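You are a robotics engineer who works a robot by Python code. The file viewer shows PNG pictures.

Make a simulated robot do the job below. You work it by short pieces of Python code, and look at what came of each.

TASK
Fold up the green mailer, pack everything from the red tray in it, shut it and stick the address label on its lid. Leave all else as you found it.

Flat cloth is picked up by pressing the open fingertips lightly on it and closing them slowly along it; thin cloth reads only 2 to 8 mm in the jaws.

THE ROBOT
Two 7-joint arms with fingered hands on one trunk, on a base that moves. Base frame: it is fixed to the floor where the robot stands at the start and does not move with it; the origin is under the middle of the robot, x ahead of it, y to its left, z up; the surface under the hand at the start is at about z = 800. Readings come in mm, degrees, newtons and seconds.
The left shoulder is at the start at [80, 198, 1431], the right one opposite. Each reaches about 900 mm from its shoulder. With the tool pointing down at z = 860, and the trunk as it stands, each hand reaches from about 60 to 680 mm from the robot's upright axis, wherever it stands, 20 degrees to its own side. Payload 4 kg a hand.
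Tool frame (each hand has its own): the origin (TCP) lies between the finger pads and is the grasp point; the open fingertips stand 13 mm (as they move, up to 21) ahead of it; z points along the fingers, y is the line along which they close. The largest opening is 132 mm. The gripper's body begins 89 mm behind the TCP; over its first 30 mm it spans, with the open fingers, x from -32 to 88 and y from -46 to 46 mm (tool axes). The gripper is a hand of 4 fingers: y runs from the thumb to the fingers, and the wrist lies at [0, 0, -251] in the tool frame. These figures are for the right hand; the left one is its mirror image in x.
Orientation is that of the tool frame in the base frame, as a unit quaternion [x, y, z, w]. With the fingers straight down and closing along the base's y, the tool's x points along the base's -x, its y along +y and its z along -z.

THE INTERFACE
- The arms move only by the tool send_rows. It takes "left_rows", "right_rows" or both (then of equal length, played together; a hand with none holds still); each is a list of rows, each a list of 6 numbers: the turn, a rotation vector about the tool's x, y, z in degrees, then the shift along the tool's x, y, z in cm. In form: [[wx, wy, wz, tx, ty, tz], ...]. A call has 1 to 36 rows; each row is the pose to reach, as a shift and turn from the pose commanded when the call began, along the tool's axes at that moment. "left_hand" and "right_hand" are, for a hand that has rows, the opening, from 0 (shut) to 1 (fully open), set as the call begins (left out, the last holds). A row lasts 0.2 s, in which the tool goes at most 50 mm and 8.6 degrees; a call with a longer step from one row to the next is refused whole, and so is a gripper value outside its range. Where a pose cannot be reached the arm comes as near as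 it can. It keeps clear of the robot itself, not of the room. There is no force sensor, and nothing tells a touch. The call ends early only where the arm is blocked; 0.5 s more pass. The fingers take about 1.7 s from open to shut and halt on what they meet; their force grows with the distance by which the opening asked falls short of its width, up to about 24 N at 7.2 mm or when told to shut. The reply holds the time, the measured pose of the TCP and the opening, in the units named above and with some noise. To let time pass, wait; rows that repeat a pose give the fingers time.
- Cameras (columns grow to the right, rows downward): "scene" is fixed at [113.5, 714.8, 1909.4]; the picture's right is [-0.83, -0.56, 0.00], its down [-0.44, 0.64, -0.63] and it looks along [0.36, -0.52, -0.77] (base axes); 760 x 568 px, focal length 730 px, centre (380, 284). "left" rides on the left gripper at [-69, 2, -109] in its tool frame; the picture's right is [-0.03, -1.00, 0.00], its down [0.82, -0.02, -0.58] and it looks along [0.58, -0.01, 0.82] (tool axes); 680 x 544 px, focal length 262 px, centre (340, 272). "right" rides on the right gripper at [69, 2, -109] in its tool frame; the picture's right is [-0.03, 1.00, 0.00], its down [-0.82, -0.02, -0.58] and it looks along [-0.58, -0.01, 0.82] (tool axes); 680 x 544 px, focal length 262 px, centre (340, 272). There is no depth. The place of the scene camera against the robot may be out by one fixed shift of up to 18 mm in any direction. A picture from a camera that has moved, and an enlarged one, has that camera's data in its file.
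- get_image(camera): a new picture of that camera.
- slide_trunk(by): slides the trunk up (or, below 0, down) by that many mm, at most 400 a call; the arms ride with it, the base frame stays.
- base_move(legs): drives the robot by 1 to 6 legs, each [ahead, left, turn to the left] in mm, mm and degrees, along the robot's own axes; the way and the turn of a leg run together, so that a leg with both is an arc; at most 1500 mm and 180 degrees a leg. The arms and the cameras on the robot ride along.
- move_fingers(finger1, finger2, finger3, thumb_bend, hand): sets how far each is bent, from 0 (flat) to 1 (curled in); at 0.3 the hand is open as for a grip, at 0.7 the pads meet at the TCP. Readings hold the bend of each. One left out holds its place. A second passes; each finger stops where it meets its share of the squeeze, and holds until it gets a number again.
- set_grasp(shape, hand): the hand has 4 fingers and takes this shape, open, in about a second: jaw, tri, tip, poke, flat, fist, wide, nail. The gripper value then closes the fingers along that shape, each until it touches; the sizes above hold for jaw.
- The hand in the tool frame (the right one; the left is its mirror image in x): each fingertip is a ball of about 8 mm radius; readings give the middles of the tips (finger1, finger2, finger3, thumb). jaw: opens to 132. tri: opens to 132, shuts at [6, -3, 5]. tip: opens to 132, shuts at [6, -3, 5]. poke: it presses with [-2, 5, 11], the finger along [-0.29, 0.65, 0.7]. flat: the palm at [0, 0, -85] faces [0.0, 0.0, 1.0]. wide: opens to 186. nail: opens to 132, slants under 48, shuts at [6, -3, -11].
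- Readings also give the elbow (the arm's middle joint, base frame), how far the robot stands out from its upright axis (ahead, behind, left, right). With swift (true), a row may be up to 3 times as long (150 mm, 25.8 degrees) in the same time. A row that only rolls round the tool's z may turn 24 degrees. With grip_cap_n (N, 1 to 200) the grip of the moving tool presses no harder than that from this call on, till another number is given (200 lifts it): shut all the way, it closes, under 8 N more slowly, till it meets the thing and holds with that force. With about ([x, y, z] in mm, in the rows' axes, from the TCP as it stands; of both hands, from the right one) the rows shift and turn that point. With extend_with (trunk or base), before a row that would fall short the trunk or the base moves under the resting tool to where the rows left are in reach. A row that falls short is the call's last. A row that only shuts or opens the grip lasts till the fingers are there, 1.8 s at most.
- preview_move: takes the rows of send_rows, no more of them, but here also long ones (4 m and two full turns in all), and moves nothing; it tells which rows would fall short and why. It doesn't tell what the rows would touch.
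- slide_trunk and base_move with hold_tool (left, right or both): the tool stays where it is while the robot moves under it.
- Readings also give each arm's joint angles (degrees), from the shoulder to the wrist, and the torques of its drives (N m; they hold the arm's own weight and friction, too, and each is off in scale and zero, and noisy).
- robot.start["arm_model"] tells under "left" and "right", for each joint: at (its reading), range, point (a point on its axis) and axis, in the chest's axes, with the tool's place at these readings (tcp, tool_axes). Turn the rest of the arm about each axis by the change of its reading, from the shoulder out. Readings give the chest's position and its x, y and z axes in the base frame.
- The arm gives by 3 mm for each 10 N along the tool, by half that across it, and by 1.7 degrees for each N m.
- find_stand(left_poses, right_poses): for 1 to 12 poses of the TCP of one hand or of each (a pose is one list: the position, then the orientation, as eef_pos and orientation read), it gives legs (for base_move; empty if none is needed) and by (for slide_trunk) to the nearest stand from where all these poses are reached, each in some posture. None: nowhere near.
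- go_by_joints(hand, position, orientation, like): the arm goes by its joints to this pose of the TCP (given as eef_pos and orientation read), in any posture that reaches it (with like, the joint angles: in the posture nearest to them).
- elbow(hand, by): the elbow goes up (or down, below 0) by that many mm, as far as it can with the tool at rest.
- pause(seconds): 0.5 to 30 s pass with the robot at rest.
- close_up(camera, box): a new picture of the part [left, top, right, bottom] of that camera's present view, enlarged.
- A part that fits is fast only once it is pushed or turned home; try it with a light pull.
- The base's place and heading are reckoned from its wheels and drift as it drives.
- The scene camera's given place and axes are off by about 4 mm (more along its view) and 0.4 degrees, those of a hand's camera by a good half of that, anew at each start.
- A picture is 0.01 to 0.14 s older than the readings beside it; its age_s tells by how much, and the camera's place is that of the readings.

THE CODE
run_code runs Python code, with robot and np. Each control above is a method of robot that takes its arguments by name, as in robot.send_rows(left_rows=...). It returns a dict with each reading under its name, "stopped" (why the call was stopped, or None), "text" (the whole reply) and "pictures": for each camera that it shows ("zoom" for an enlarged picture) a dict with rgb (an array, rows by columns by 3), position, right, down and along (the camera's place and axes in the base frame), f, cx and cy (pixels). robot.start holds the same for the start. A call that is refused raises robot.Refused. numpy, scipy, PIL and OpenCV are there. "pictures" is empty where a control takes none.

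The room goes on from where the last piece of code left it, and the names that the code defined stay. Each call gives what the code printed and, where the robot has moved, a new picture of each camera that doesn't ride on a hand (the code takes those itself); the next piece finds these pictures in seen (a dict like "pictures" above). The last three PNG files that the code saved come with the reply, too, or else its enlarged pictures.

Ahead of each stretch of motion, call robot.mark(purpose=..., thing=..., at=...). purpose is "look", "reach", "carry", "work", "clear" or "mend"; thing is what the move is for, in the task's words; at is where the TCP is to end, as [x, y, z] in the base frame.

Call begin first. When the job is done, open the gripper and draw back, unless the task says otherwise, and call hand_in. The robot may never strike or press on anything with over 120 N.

Request:
begin()

```text
The code runs in /workdir/runs/start0.
clock: 0.0
left_eef_pos: [360.4, 144.8, 972.1]
left_orientation: [0.0, 1.0, 0.0, 0.001]
left_width: 131.8
left_shape: jaw
left_bend: [0.3, 0.3, 0.3, 0.3]
left_fingertips: [[-18.6, 74.6, 5.3], [18.1, 73.3, 5.3], [18.1, -73.7, 4.4], [-18.9, -73.4, 5.3]]
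left_joint angles: [-10.6, -40.9, 61.9, 87.8, 126.2, 139.8, -133.2]
left_joint torques: [0.25, 4.23, 8.96, 6.99, -0.06, 0.01, 0.02]
left_elbow: [63.7, 202.1, 1159.3]
right_eef_pos: [381.8, -255.1, 1036.6]
right_orientation: [0.0, 1.0, 0.0, 0.0]
right_width: 131.9
right_shape: jaw
right_bend: [0.3, 0.3, 0.3, 0.3]
right_fingertips: [[18.5, 74.6, 4.9], [-18.0, 73.6, 5.4], [-17.7, -73.7, 5.7], [17.8, -74.3, 5.5]]
right_joint angles: [10.7, -40.3, 75.1, 81.4, 111.9, 157.2, 11.3]
right_joint torques: [0.0, 4.86, 10.91, 6.61, -0.01, -0.01, 0.07]
right_elbow: [93.8, -201.8, 1182.5]
trunk travel left (down, up): [-840.0, 0.0]
robot x, y, heading: [2.8, -1.4, 0.2]
stands out: [455.0, 275.0, 280.0, 337.0]
chest position: [0.8, 0.3, 1430.4]
chest axes: [[1.0, 0.0, -0.001], [0.0, 1.0, 0.0002], [0.001, -0.0002, 1.0]]
at 0 s; pictures: scene
```

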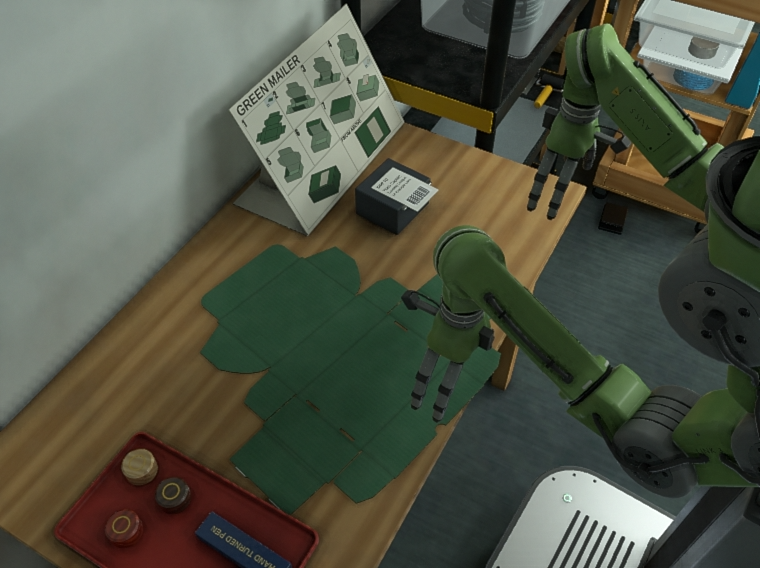

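```python
import numpy as np, json
from PIL import Image
print(robot.start.keys())
print(robot.start['arm_model'])
print(robot.start['text'])
def save(p,name):
    Image.fromarray(p['rgb']).save(name)
r=robot.close_up(camera='scene',box=[220,0,420,240])
print(r['pictures'].keys())
z=r['pictures']['zoom']; print({k:v for k,v in z.items() if k!='rgb'}, z['rgb'].shape)
save(z,'card.png')
L=robot.get_image(camera='left'); save(L['pictures']['left'],'l.png')
R=robot.get_image(camera='right'); save(R['pictures']['right'],'r.png')
```

```text
dict_keys(['stopped', 'text', 'clock', 'left_eef_pos', 'left_orientation', 'left_width', 'left_shape', 'left_bend', 'left_fingertips', 'left_joint angles', 'left_joint torques', 'left_elbow', 'right_eef_pos', 'right_orientation', 'right_width', 'right_shape', 'right_bend', 'right_fingertips', 'right_joint angles', 'right_joint torques', 'right_elbow', 'trunk travel left (down, up)', 'robot x, y, heading', 'stands out', 'chest position', 'chest axes', 'pictures', 'arm_model'])
{'left': {'at': [-10.59, -40.9, 61.88, 87.85, 126.21, 139.78, -133.2], 'range': [[-107.0, 107.0], [-66.0, 124.0], [-26.0, 95.0], [2.0, 147.0], [-164.0, 164.0], [-164.0, 164.0], [-172.0, 172.0]], 'point': [[78.5, 197.8, 100.2], [78.6, 197.8, 0.2], [-29.4, 217.9, -126.9], [62.9, 200.7, -270.7], [165.2, 181.6, -273.2], [358.2, 145.5, -206.1], [358.3, 145.5, -276.1]], 'axis': [[-0.001, 0.0002, 1.0], [-0.1837, -0.983, 0.0], [-0.1837, -0.983, 0.0], [-0.1837, -0.983, 0.0], [-0.9301, 0.1739, -0.3235], [-0.5934, 0.6313, 0.4993], [-0.0011, 0.0003, 1.0]], 'slides': [False, False, False, False, False, False, False], 'tcp': [358.5, 145.4, -457.4], 'tool_axes': [[-1.0, -0.0001, -0.0011], [-0.0001, 1.0, -0.0003], [0.0011, -0.0003, -1.0]]}, 'right': {'at': [10.67, -40.34, 75.14, 81.41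, 111.93, 157.24, 11.26], 'range': [[-107.0, 107.0], [-66.0, 124.0], [-26.0, 95.0], [2.0, 147.0], [-164.0, 164.0], [-164.0, 164.0], [-172.0, 172.0]], 'point': [[78.5, -197.3, 100.3], [78.6, -197.3, 0.2], [-28.1, -177.2, -127.9], [95.3, -200.4, -245.1], [197.0, -219.6, -234.2], [379.8, -254.0, -142.4], [379.9, -254.0, -212.4]], 'axis': [[0.001, -0.0002, -1.0], [-0.1851, -0.9827, 0.0], [-0.1851, -0.9827, 0.0], [-0.1851, -0.9827, 0.0], [0.8813, -0.166, 0.4424], [0.8499, 0.169, -0.4991], [0.0013, 0.0, -1.0]], 'slides': [False, False, False, False, False, False, False], 'tcp': [380.2, -254.0, -393.8], 'tool_axes': [[-1.0, 0.0002, -0.0013], [0.0002, 1.0, 0.0], [0.0013, 0.0, -1.0]]}}
clock: 0.0
left_eef_pos: [360.4, 144.8, 972.1]
left_orientation: [0.0, 1.0, 0.0, 0.001]
left_width: 131.8
left_shape: jaw
left_bend: [0.3, 0.3, 0.3, 0.3]
left_fingertips: [[-18.6, 74.6, 5.3], [18.1, 73.3, 5.3], [18.1, -73.7, 4.4], [-18.9, -73.4, 5.3]]
left_joint angles: [-10.6, -40.9, 61.9, 87.8, 126.2, 139.8, -133.2]
left_joint torques: [0.25, 4.23, 8.96, 6.99, -0.06, 0.01, 0.02]
left_elbow: [63.7, 202.1, 1159.3]
right_eef_pos: [381.8, -255.1, 1036.6]
right_orientation: [0.0, 1.0, 0.0, 0.0]
right_width: 131.9
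right_shape: jaw
right_bend: [0.3, 0.3, 0.3, 0.3]
right_fingertips: [[18.5, 74.6, 4.9], [-18.0, 73.6, 5.4], [-17.7, -73.7, 5.7], [17.8, -74.3, 5.5]]
right_joint angles: [10.7, -40.3, 75.1, 81.4, 111.9, 157.2, 11.3]
right_joint torques: [0.0, 4.86, 10.91, 6.61, -0.01, -0.01, 0.07]
right_elbow: [93.8, -201.8, 1182.5]
trunk travel left (down, up): [-840.0, 0.0]
robot x, y, heading: [2.8, -1.4, 0.2]
stands out: [455.0, 275.0, 280.0, 337.0]
chest position: [0.8, 0.3, 1430.4]
chest axes: [[1.0, 0.0, -0.001], [0.0, 1.0, 0.0002], [0.001, -0.0002, 1.0]]
dict_keys(['zoom'])
{'position': array([ 113.5,  714.8, 1909.4]), 'right': array([-0.8262, -0.5634,  0.    ]), 'down': array([-0.4353,  0.6383, -0.6349]), 'along': array([ 0.3577, -0.5246, -0.7726]), 'f': 1726.9, 'cx': 522.0, 'cy': 672.1, 'age_s': 0.05} (568, 760, 3)
at 0 s; pictures: card.png, l.png, r.png
```

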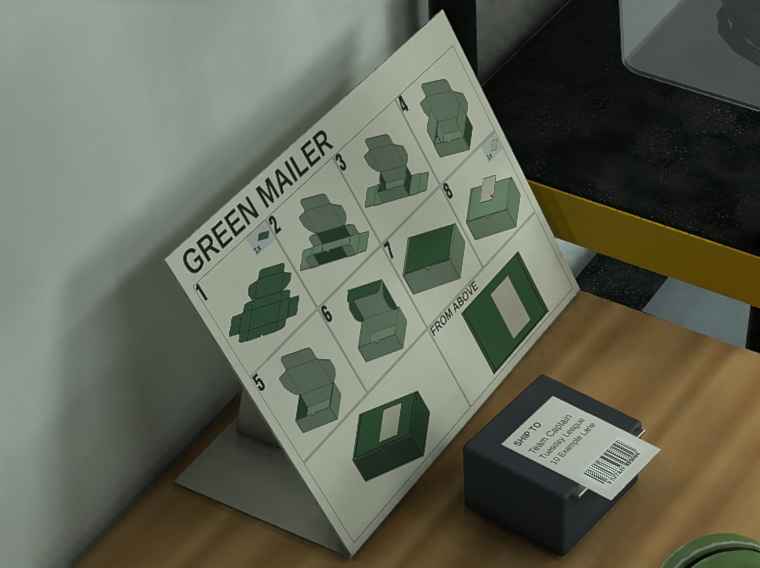

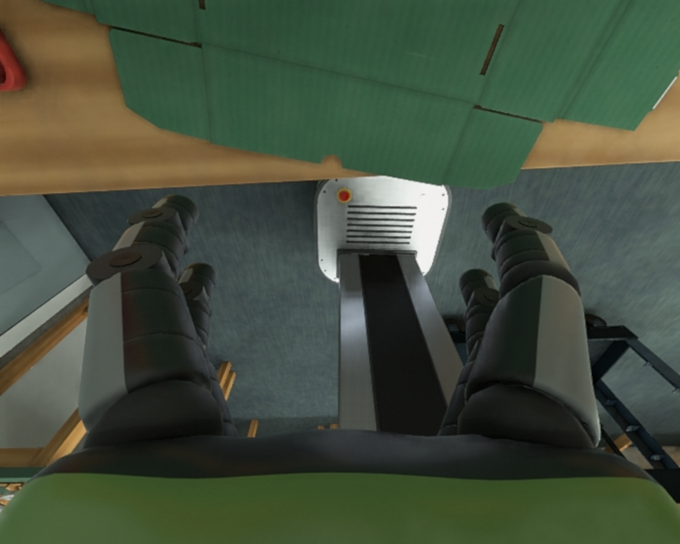

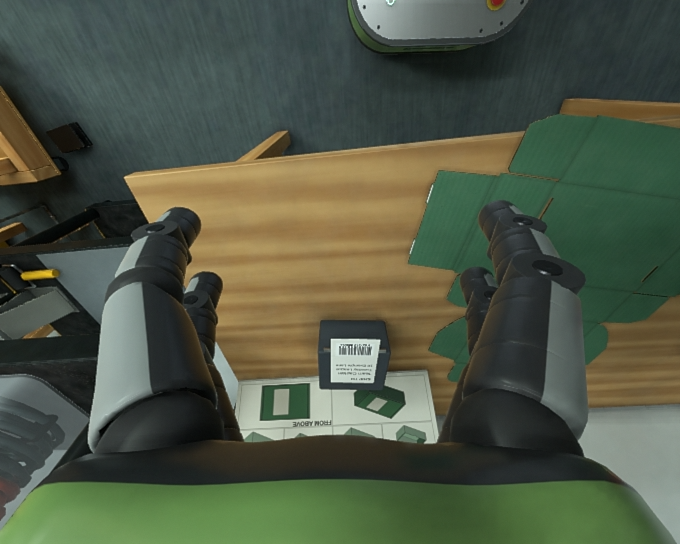

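```python
import cv2
def cu(cam,box,name=None):
    z=robot.close_up(camera=cam,box=box)['pictures']['zoom']
    if name: save(z,name)
    return z
S=robot.start['pictures']['scene']
print({k:v for k,v in S.items() if k!='rgb'})
# mosaic of the card at x6
def mosaic(cam,box,base,scale=5.5):
    x0,y0,x1,y1=box
    W=int((x1-x0)*scale);H=int((y1-y0)*scale)
    out=np.zeros((H,W,3),np.uint8)
    h,w=base['rgb'].shape[:2]
    tw,th=w/scale,h/scale
    nx=int(np.ceil((x1-x0)/(tw-4)));ny=int(np.ceil((y1-y0)/(th-4)))
    for i in range(nx):
        for j in range(ny):
            a=x0+i*(tw-4)-1;b=y0+j*(th-4)-1
            a=max(0,min(a,w-tw));b=max(0,min(b,h-th))
            z=cu(cam,[int(a),int(b),int(a+tw),int(b+th)])
            k=z['f']/base['f']
            # out px (u,v)-> base px -> zoom px
            M=np.array([[k/scale,0,(x0-base['cx'])*k+z['cx']],[0,k/scale,(y0-base['cy'])*k+z['cy']]])
            im=cv2.warpAffine(z['rgb'],M,(W,H),flags=cv2.INTER_LINEAR|cv2.WARP_INVERSE_MAP)
            m=cv2.warpAffine(np.ones(z['rgb'].shape[:2],np.uint8)*255,M,(W,H),flags=cv2.INTER_LINEAR|cv2.WARP_INVERSE_MAP)==255
            out[m]=im[m]
    return out
mc=mosaic('scene',[220,0,420,240],S)
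# card corners in first zoom
k=z['f']/S['f']
cs=np.array([[165,259],[444,10],[580,290],[352,556]],float)
cb=(cs-[z['cx'],z['cy']])/k+[380,284]
cm=(cb-[220,0])*5.5
Hh=cv2.getPerspectiveTransform(cm.astype(np.float32),np.float32([[0,0],[1500,0],[1500,1400],[0,1400]]))
rect=cv2.warpPerspective(mc,Hh,(1500,1400),flags=cv2.INTER_CUBIC)
Image.fromarray(rect).save('rect.png')
```

```text
{'position': array([ 113.5,  714.8, 1909.4]), 'right': array([-0.8262, -0.5634,  0.    ]), 'down': array([-0.4353,  0.6383, -0.6349]), 'along': array([ 0.3577, -0.5246, -0.7726]), 'f': 729.7, 'cx': 380.0, 'cy': 284.0, 'age_s': 0.05}
at 0 s; pictures: rect.png
```

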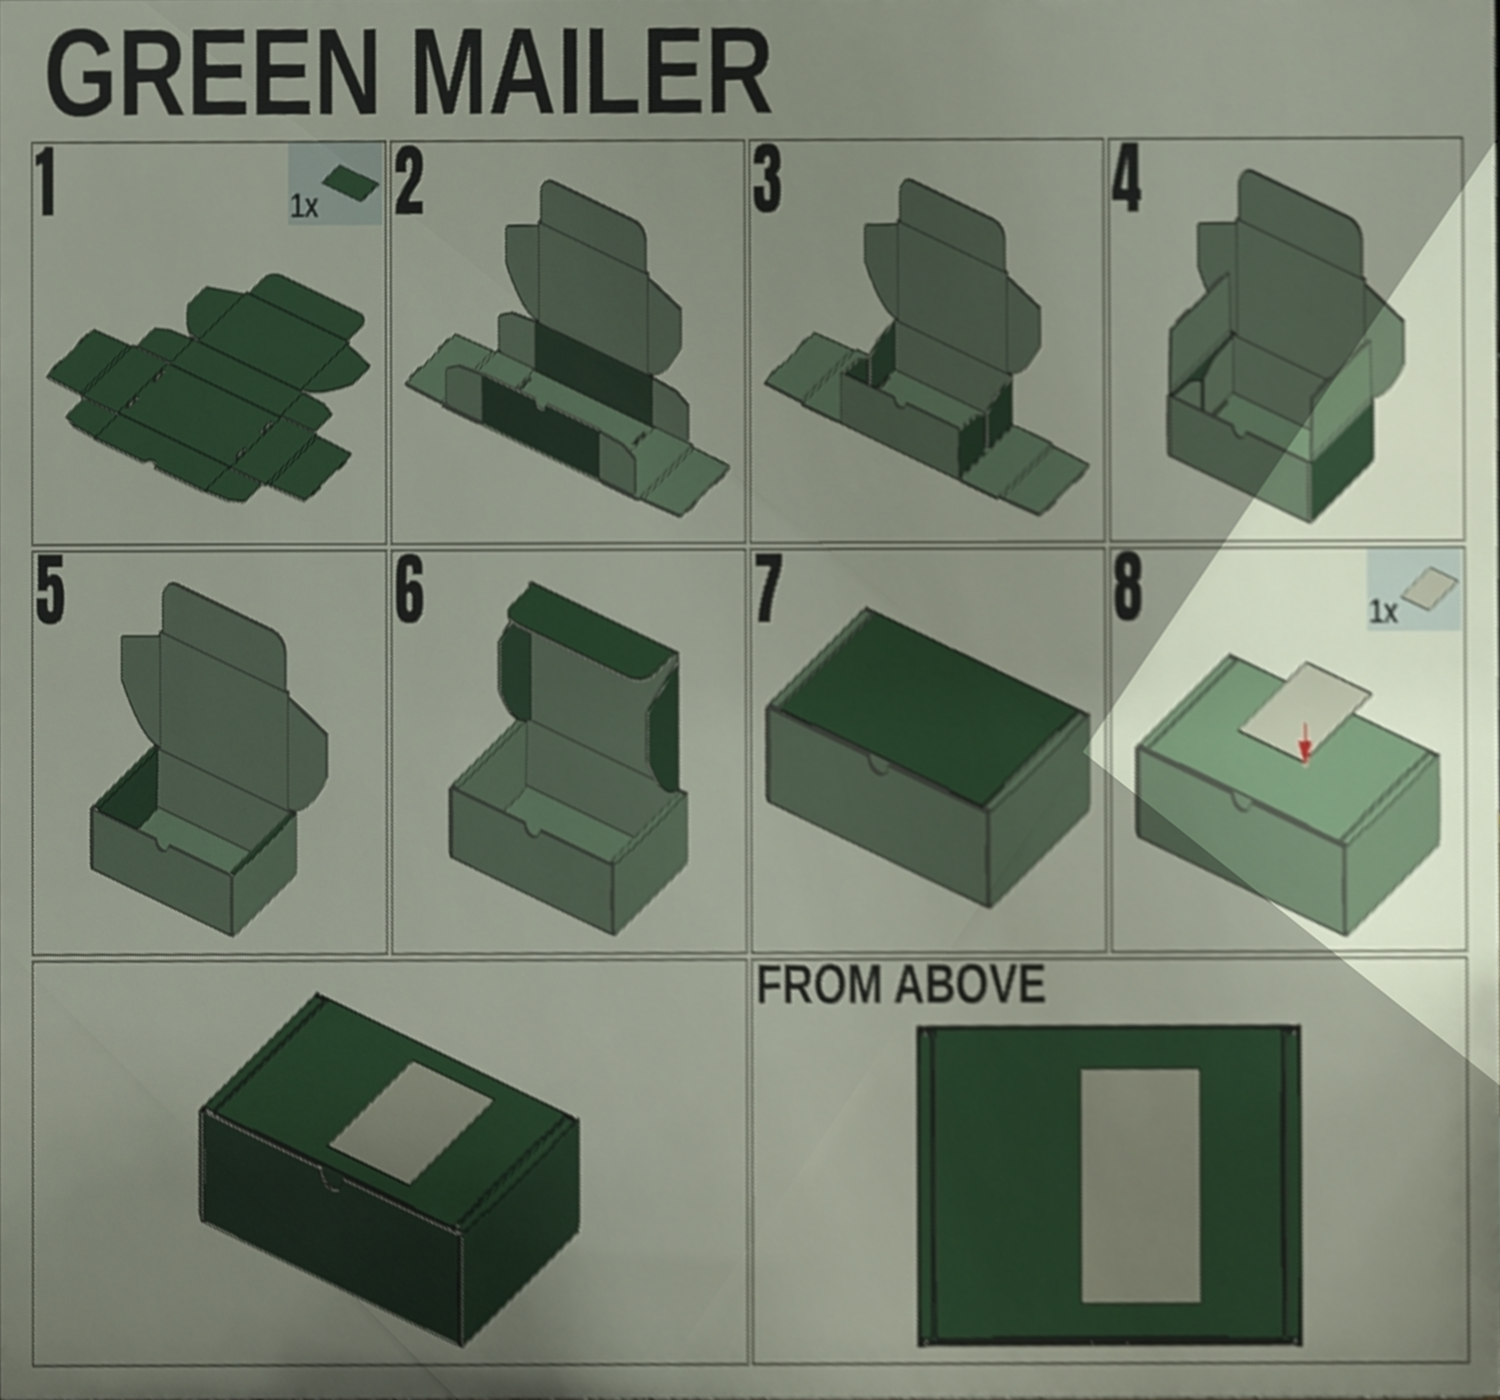

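```python
def proj(p,P):
    P=np.asarray(P,float); d=P-p['position']
    zz=d@p['along']
    return np.stack([p['cx']+p['f']*(d@p['right'])/zz, p['cy']+p['f']*(d@p['down'])/zz],-1)
def ray(p,u,v):
    d=np.array(p['along'])+(u-p['cx'])/p['f']*np.array(p['right'])+(v-p['cy'])/p['f']*np.array(p['down'])
    return d/np.linalg.norm(d)
def hit(p,u,v,z=800):
    d=ray(p,u,v); return p['position']+d*(z-p['position'][2])/d[2]
def mos(cam,box,base,scale=3):
    im=mosaic(cam,box,base,scale)
    q=dict(base); q['rgb']=im; q['f']=base['f']*scale; q['cx']=(base['cx']-box[0])*scale; q['cy']=(base['cy']-box[1])*scale
    return q
def ortho(p,xr,yr,z=800,s=1.5,grid=50,name=None,gain=1.0):
    # up = +x, left = +y
    H=int((xr[1]-xr[0])*s);W=int((yr[1]-yr[0])*s)
    X=xr[1]-np.arange(H)/s;Y=yr[1]-np.arange(W)/s
    XX,YY=np.meshgrid(X,Y,indexing='ij')
    P=np.stack([XX,YY,np.full_like(XX,z)],-1)
    uv=proj(p,P).astype(np.float32)
    im=cv2.remap(p['rgb'],uv[...,0]-0.5,uv[...,1]-0.5,cv2.INTER_CUBIC)
    im=np.clip(im.astype(float)*gain,0,255).astype(np.uint8)
    if grid:
        for x in np.arange(np.ceil(xr[0]/grid)*grid,xr[1],grid):
            v=int(round((xr[1]-x)*s)); cv2.putText(im,str(int(x)),(0,v),0,0.4,(255,255,0),1)
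            for y in np.arange(np.ceil(yr[0]/grid)*grid,yr[1],grid):
                u=int(round((yr[1]-y)*s)); cv2.drawMarker(im,(u,v),(255,255,0),cv2.MARKER_CROSS,5,1)
        for y in np.arange(np.ceil(yr[0]/grid)*grid,yr[1],grid):
            u=int(round((yr[1]-y)*s)); cv2.putText(im,str(int(y)),(u-10,10),0,0.4,(255,255,0),1)
    if name: Image.fromarray(im).save(name)
    return im
SM=mos('scene',[0,100,600,568],S,3)
_=ortho(SM,(200,950),(-500,700),name='o_s.png',s=1.3,gain=1.5)
Lp=L['pictures']['left'];Rp=R['pictures']['right']
LM=mos('left',[0,0,680,272],Lp,2.5)
RM=mos('right',[100,80,680,460],Rp,3)
_=ortho(LM,(200,550),(-250,450),name='o_l.png',s=2,gain=1.3)
_=ortho(RM,(200,950),(-500,300),name='o_r.png',s=1.6,gain=1.3)
```

```text
at 0 s; pictures: o_s.png, o_l.png, o_r.png
```

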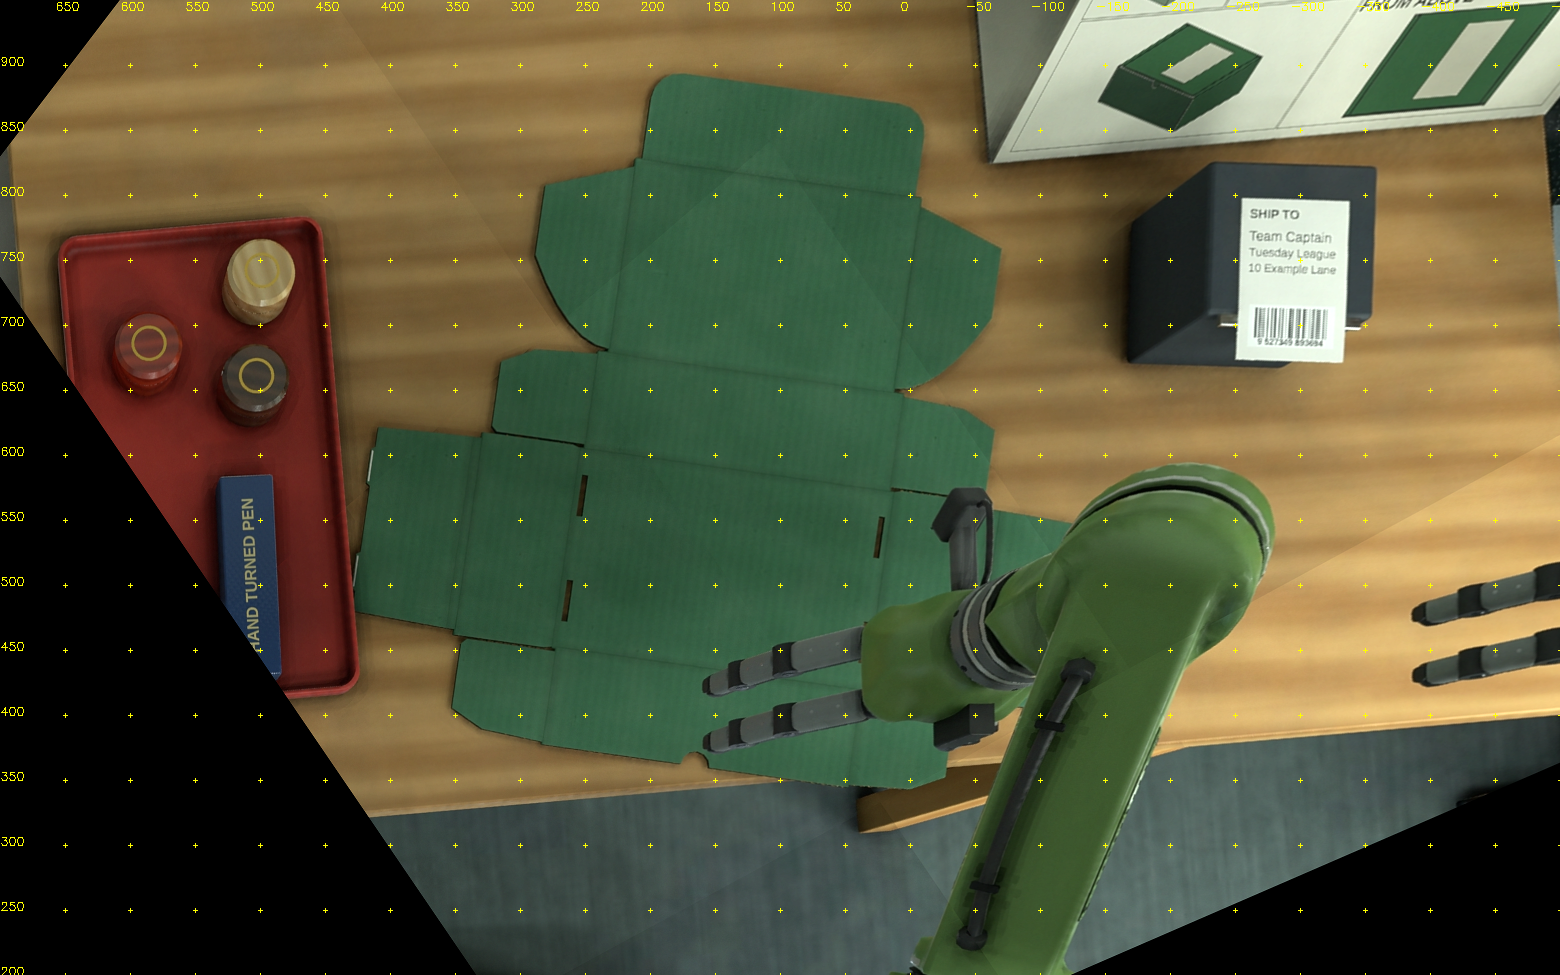

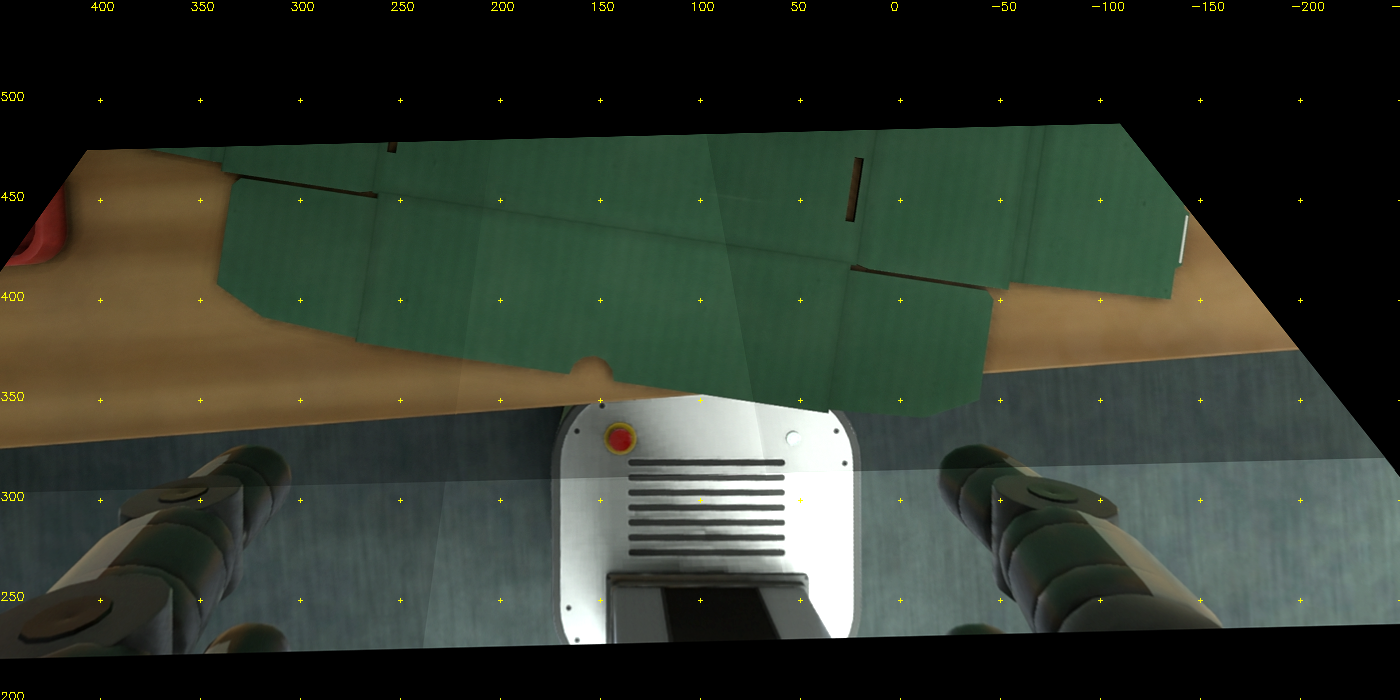

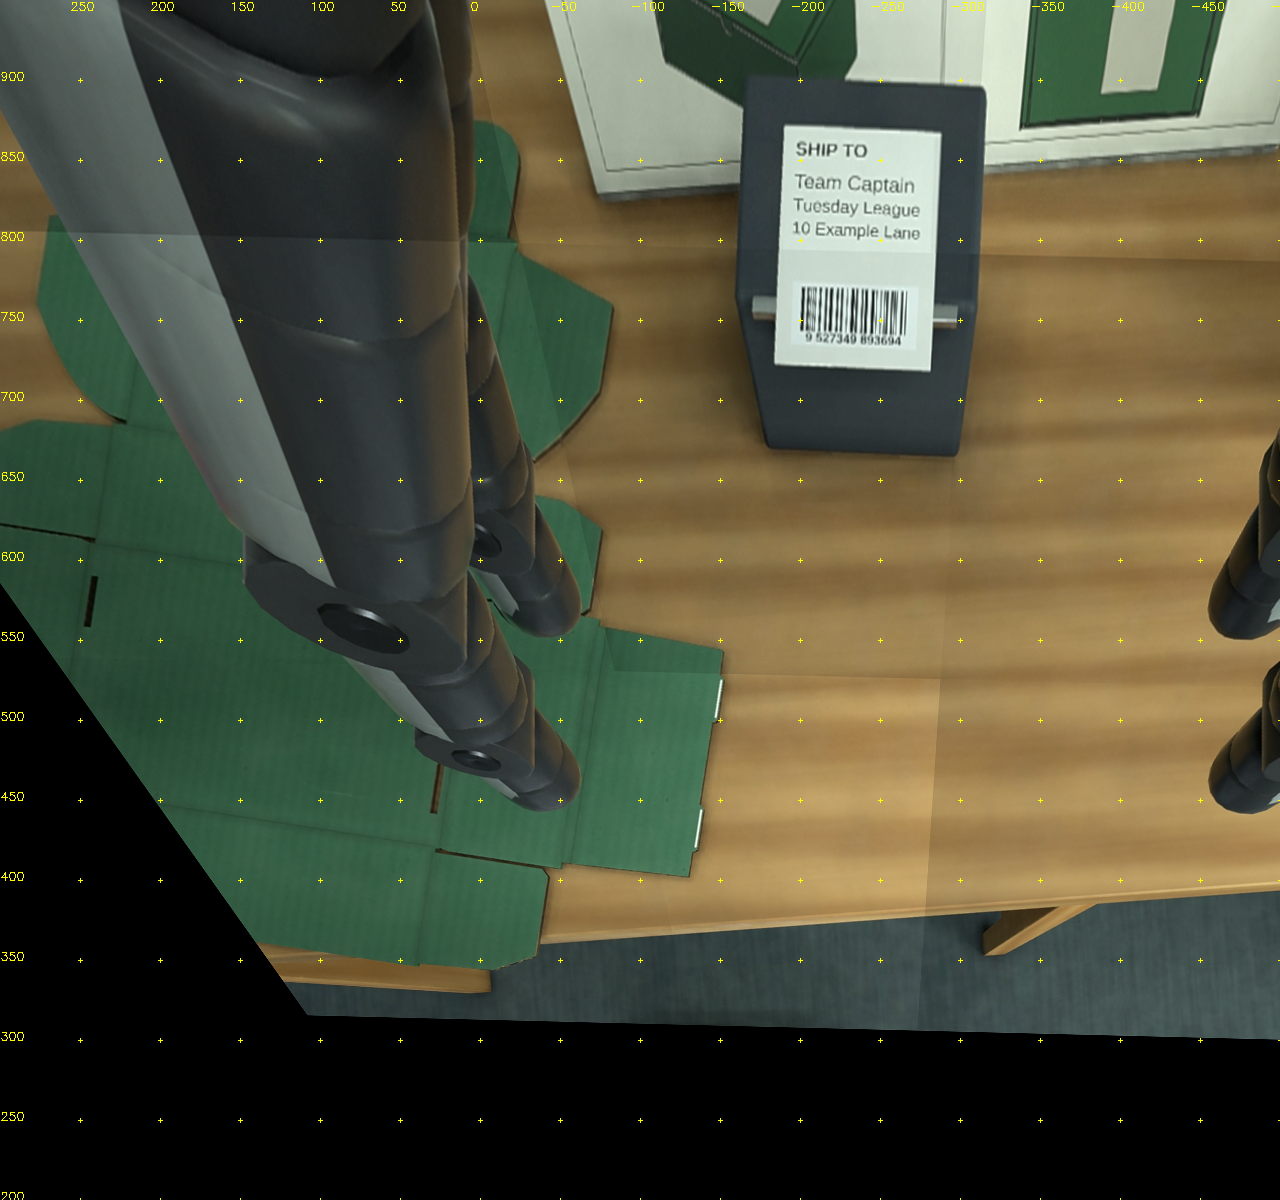

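```python
a=cu('scene',[190,230,370,390],'a.png')
b=cu('scene',[215,380,395,520],'b.png')
c=cu('right',[390,100,590,290],'c.png')
```

```text
at 0 s; pictures: a.png, b.png, c.png
```

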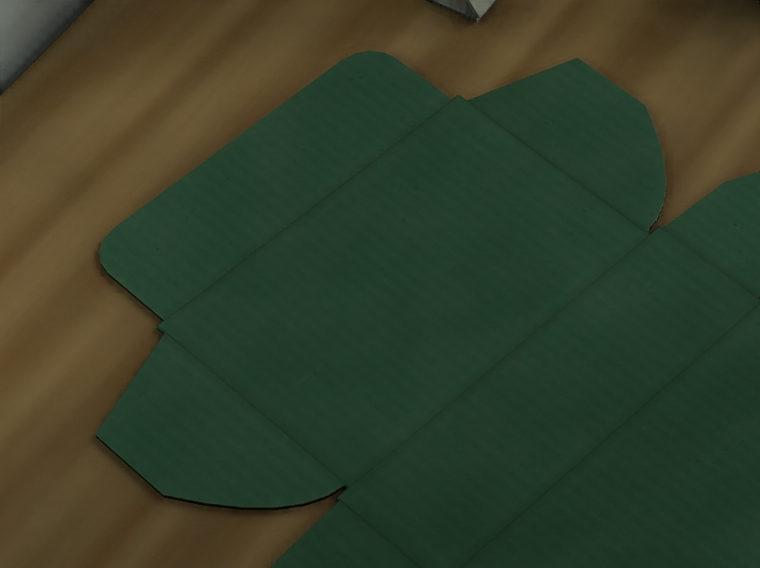

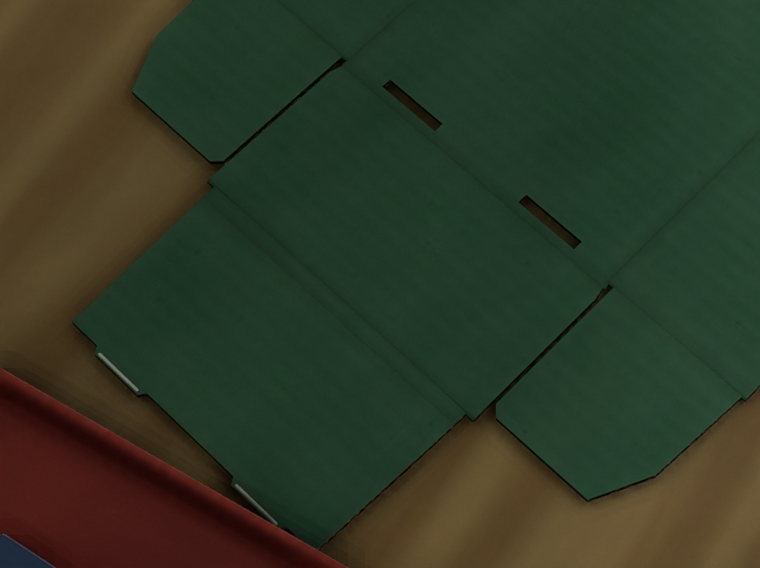

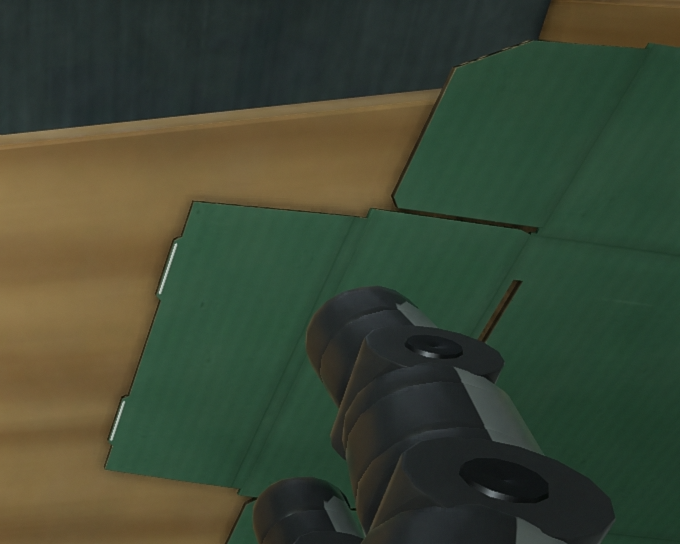

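```python
def ortho2(p,org,ang,ur,vr,z=802,s=2,grid=20,name=None,gain=1.0):
    eu=np.array([np.cos(np.radians(ang)),np.sin(np.radians(ang)),0]);ev=np.array([-eu[1],eu[0],0])
    H=int((ur[1]-ur[0])*s);W=int((vr[1]-vr[0])*s)
    U=ur[1]-np.arange(H)/s;V=vr[1]-np.arange(W)/s
    UU,VV=np.meshgrid(U,V,indexing='ij')
    P=np.array([org[0],org[1],z])+UU[...,None]*eu+VV[...,None]*ev
    uv=proj(p,P).astype(np.float32)
    im=cv2.remap(p['rgb'],uv[...,0]-0.5,uv[...,1]-0.5,cv2.INTER_CUBIC)
    im=np.clip(im.astype(float)*gain,0,255).astype(np.uint8)
    if grid:
        for x in np.arange(np.ceil(ur[0]/grid)*grid,ur[1],grid):
            v=int(round((ur[1]-x)*s)); cv2.putText(im,str(int(x)),(0,v+4),0,0.4,(255,255,0),1)
            for y in np.arange(np.ceil(vr[0]/grid)*grid,vr[1],grid):
                u=int(round((vr[1]-y)*s)); cv2.drawMarker(im,(u,v),(255,255,0),cv2.MARKER_CROSS,3,1)
        for y in np.arange(np.ceil(vr[0]/grid)*grid,vr[1],grid):
            u=int(round((vr[1]-y)*s)); cv2.putText(im,str(int(y)),(u-12,10),0,0.35,(255,255,0),1)
    if name: Image.fromarray(im).save(name)
    return im
SM=mos('scene',[170,220,520,530],S,5)
_=ortho2(SM,(513,141),-8.3,(-180,390),(-300,300),s=2.5,name='o_s.png',gain=2)
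_=ortho2(LM,(513,131),-8.3,(-180,20),(-300,300),s=2.5,name='o_l.png',gain=1.5)
_=ortho2(RM,(513,131),-8.3,(-180,390),(-300,300),s=2.5,name='o_r.png',gain=1.5)
```

```text
at 0 s; pictures: o_s.png, o_l.png, o_r.png
```

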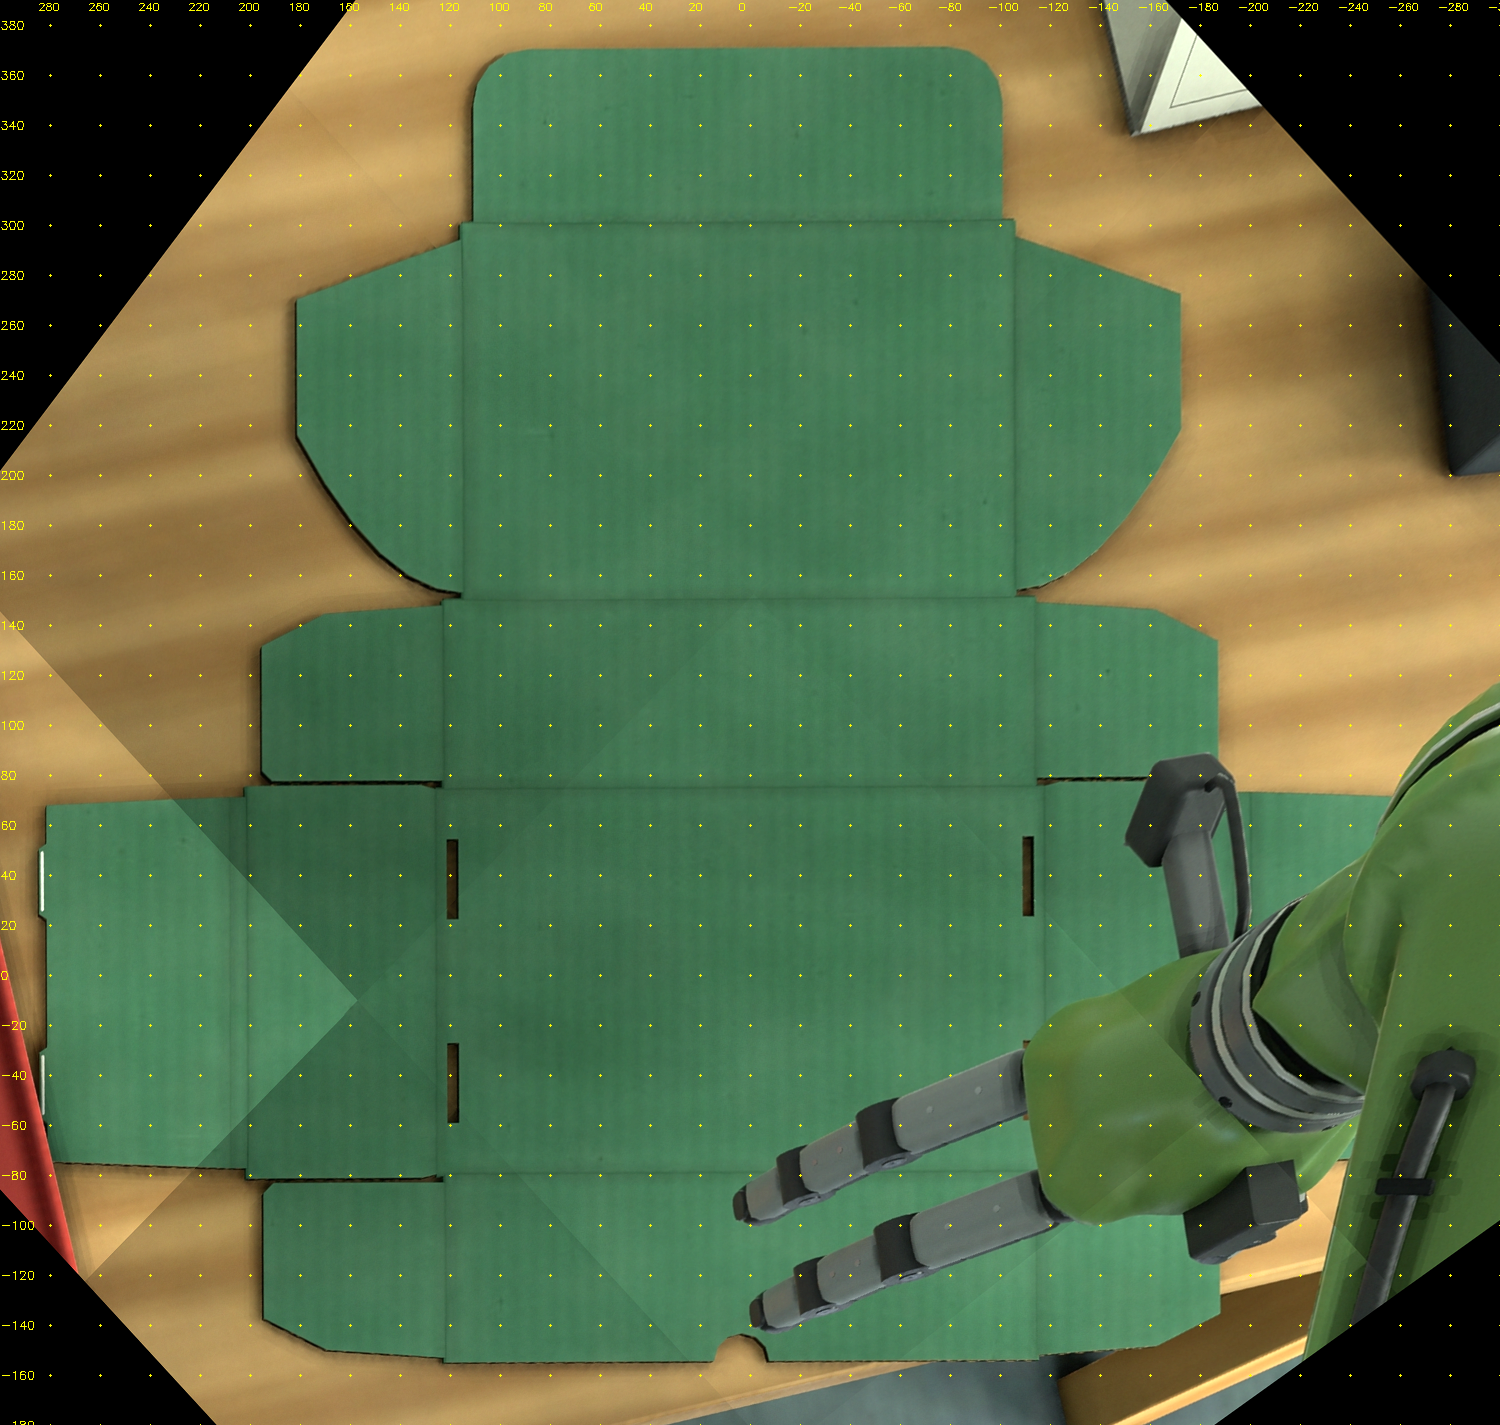

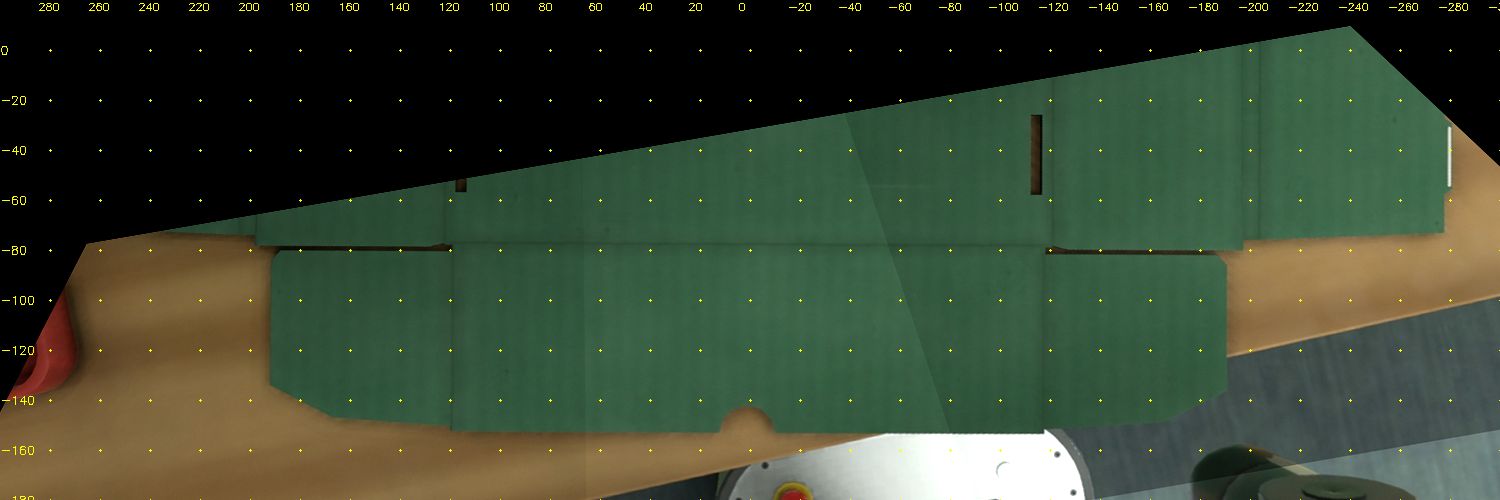

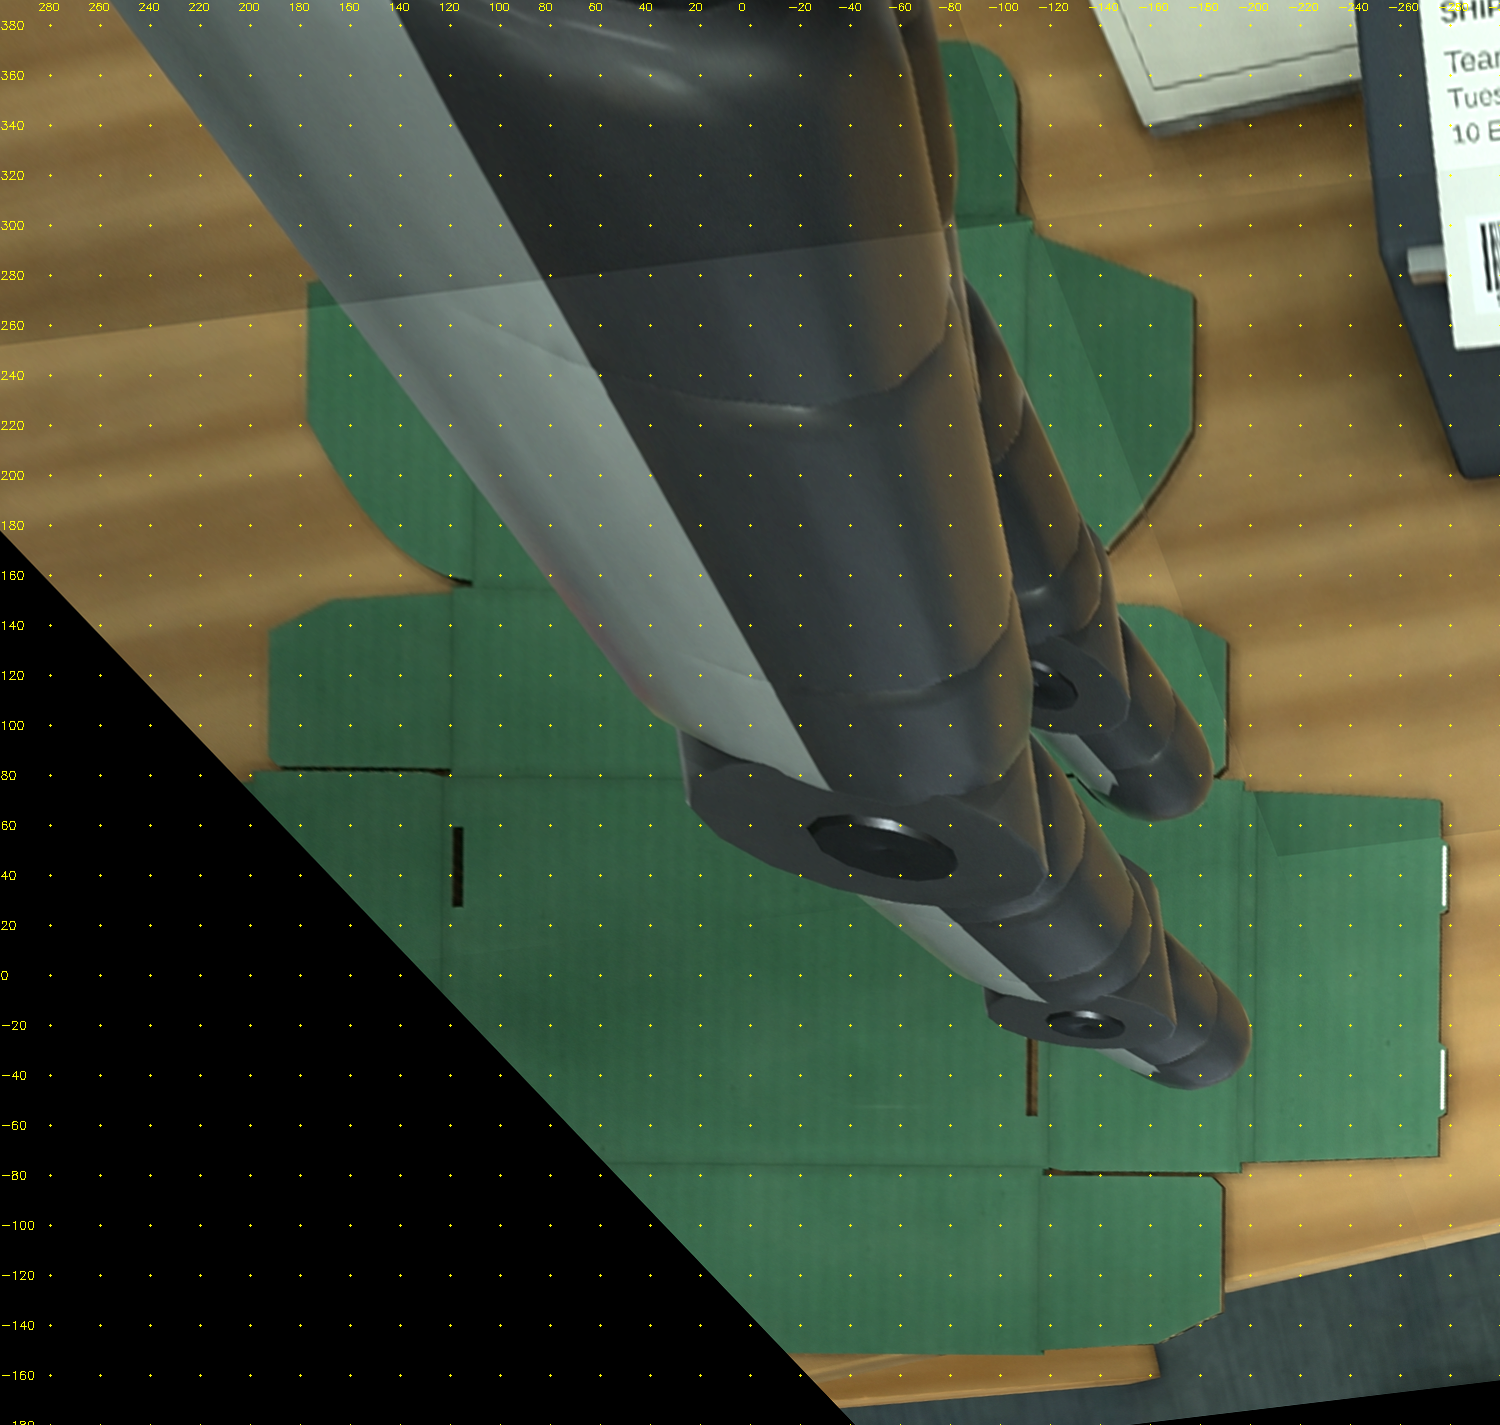

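```python
a=cu('scene',[380,270,520,430],'a.png')
b=cu('left',[90,170,250,330],'b.png')
c=cu('scene',[40,420,330,568],'c.png')
```

```text
at 0 s; pictures: a.png, b.png, c.png
```

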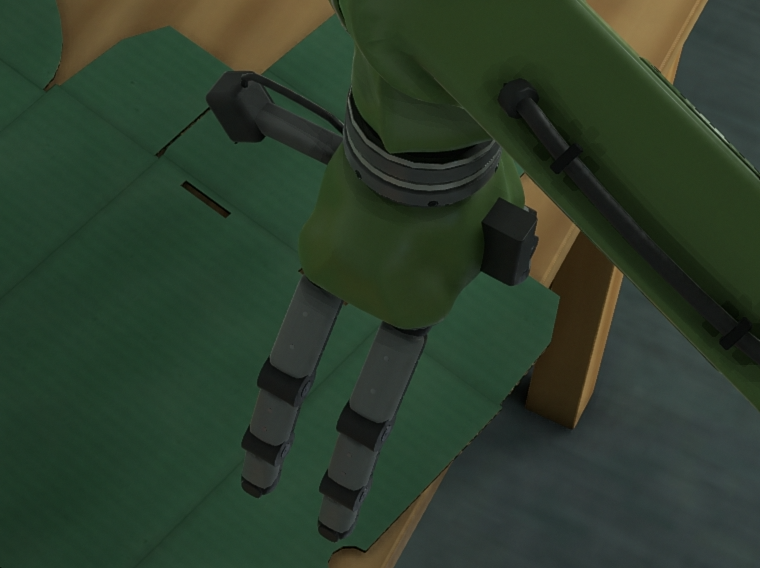

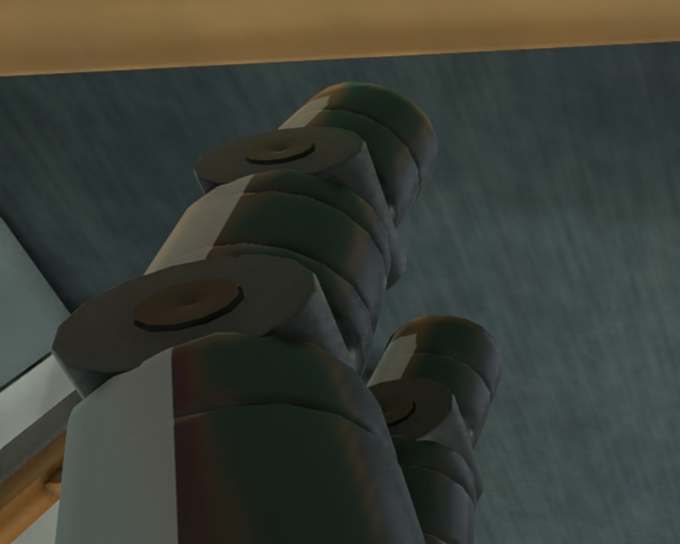

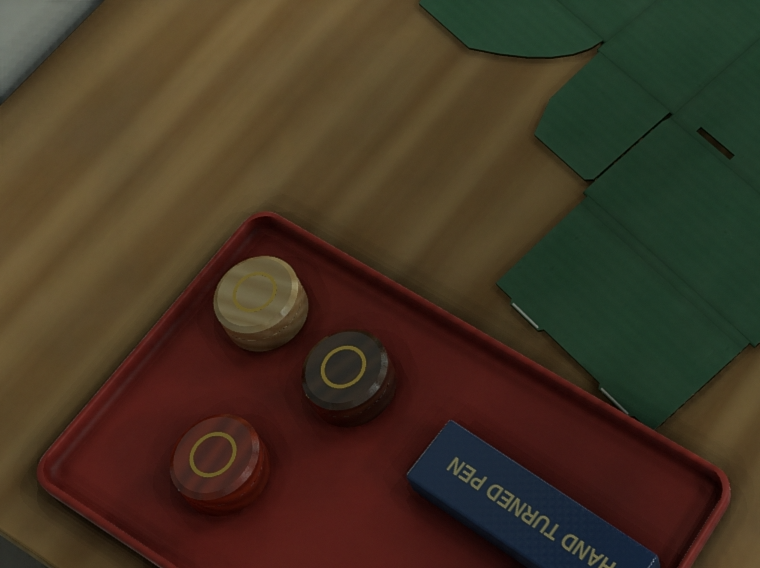

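```python
from scipy.spatial.transform import Rotation as Rot, Slerp
from scipy.optimize import least_squares
AM=robot.start['arm_model']
def fk(side,q,full=False):
    m=AM[side]; R=np.eye(3); t=np.zeros(3); pts=[]
    for i in range(7):
        a=np.array(m['axis'][i]);a/=np.linalg.norm(a);p=np.array(m['point'][i])
        pts.append(R@p+t)
        th=np.radians(q[i]-m['at'][i]);K=np.array([[0,-a[2],a[1]],[a[2],0,-a[0]],[-a[1],a[0],0]])
        Ri=np.eye(3)+np.sin(th)*K+(1-np.cos(th))*K@K
        t=R@(p-Ri@p)+t; R=R@Ri
    P=R@np.array(m['tcp'])+t; Rt=R@np.array(m['tool_axes']).T
    return (P,Rt,np.array(pts)) if full else (P,Rt)
def Rz(a): return Rot.from_euler('z',a,degrees=True).as_matrix()
def Rx(a): return Rot.from_euler('x',a,degrees=True).as_matrix()
def Ry(a): return Rot.from_euler('y',a,degrees=True).as_matrix()
def ik(side,P,R,chest,head,q0=None,tries=1):
    Pc=Rz(head).T@(np.array(P)-chest);Rc=Rz(head).T@R
    rg=np.array(AM[side]['range']);best=None
    rs=np.random.RandomState(0)
    for k in range(tries):
        qq=np.array(q0 if (q0 is not None and k==0) else rs.uniform(rg[:,0]*0.8,rg[:,1]*0.8),float)
        qq=np.clip(qq,rg[:,0]+2.1,rg[:,1]-2.1); qs=qq.copy()
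        def f(q):
            p,r=fk(side,q)
            return np.r_[p-Pc,Rot.from_matrix(r@Rc.T).as_rotvec()*300,(q-qs)*0.01]
        s=least_squares(f,qq,bounds=(rg[:,0]+2,rg[:,1]-2),max_nfev=60)
        e=np.linalg.norm(s.fun[:6])
        if best is None or e<best[0]: best=(e,s.x)
        if e<1: break
    return best
# finger joints from left hand camera
Rl=Rot.from_quat(L['left_orientation']).as_matrix();Pl=np.array(L['left_eef_pos'])
def on_tool_plane(p,u,v,x,Rl,Pl):
    d=Rl.T@ray(p,u,v);o=Rl.T@(p['position']-Pl)
    return o+d*(x-o[0])/d[0]
for uv in [(281,148),(190,302)]: print(on_tool_plane(b,*uv,-28,Rl,Pl))
print(on_tool_plane(b,375,140,-18,Rl,Pl))
for s in ['left','right']:
    p,r,pts=fk(s,AM[s]['at'],True); print(pts)
# scene shift check by fingertips
for t in L['left_fingertips'][:2]:
    print(proj(a,Pl+Rl@np.array(t)), proj(a,Pl+Rl@np.array(t)+[-2,13.7,0]))
```

```text
Traceback (most recent call last):
  File "code7", line 34, in <module>
    Rl=Rot.from_quat(L['left_orientation']).as_matrix();Pl=np.array(L['left_eef_pos'])
                     ~^^^^^^^^^^^^^^^^^^^^
KeyError: 'left_orientation'
at 0 s; pictures: none, as the robot has not moved
```

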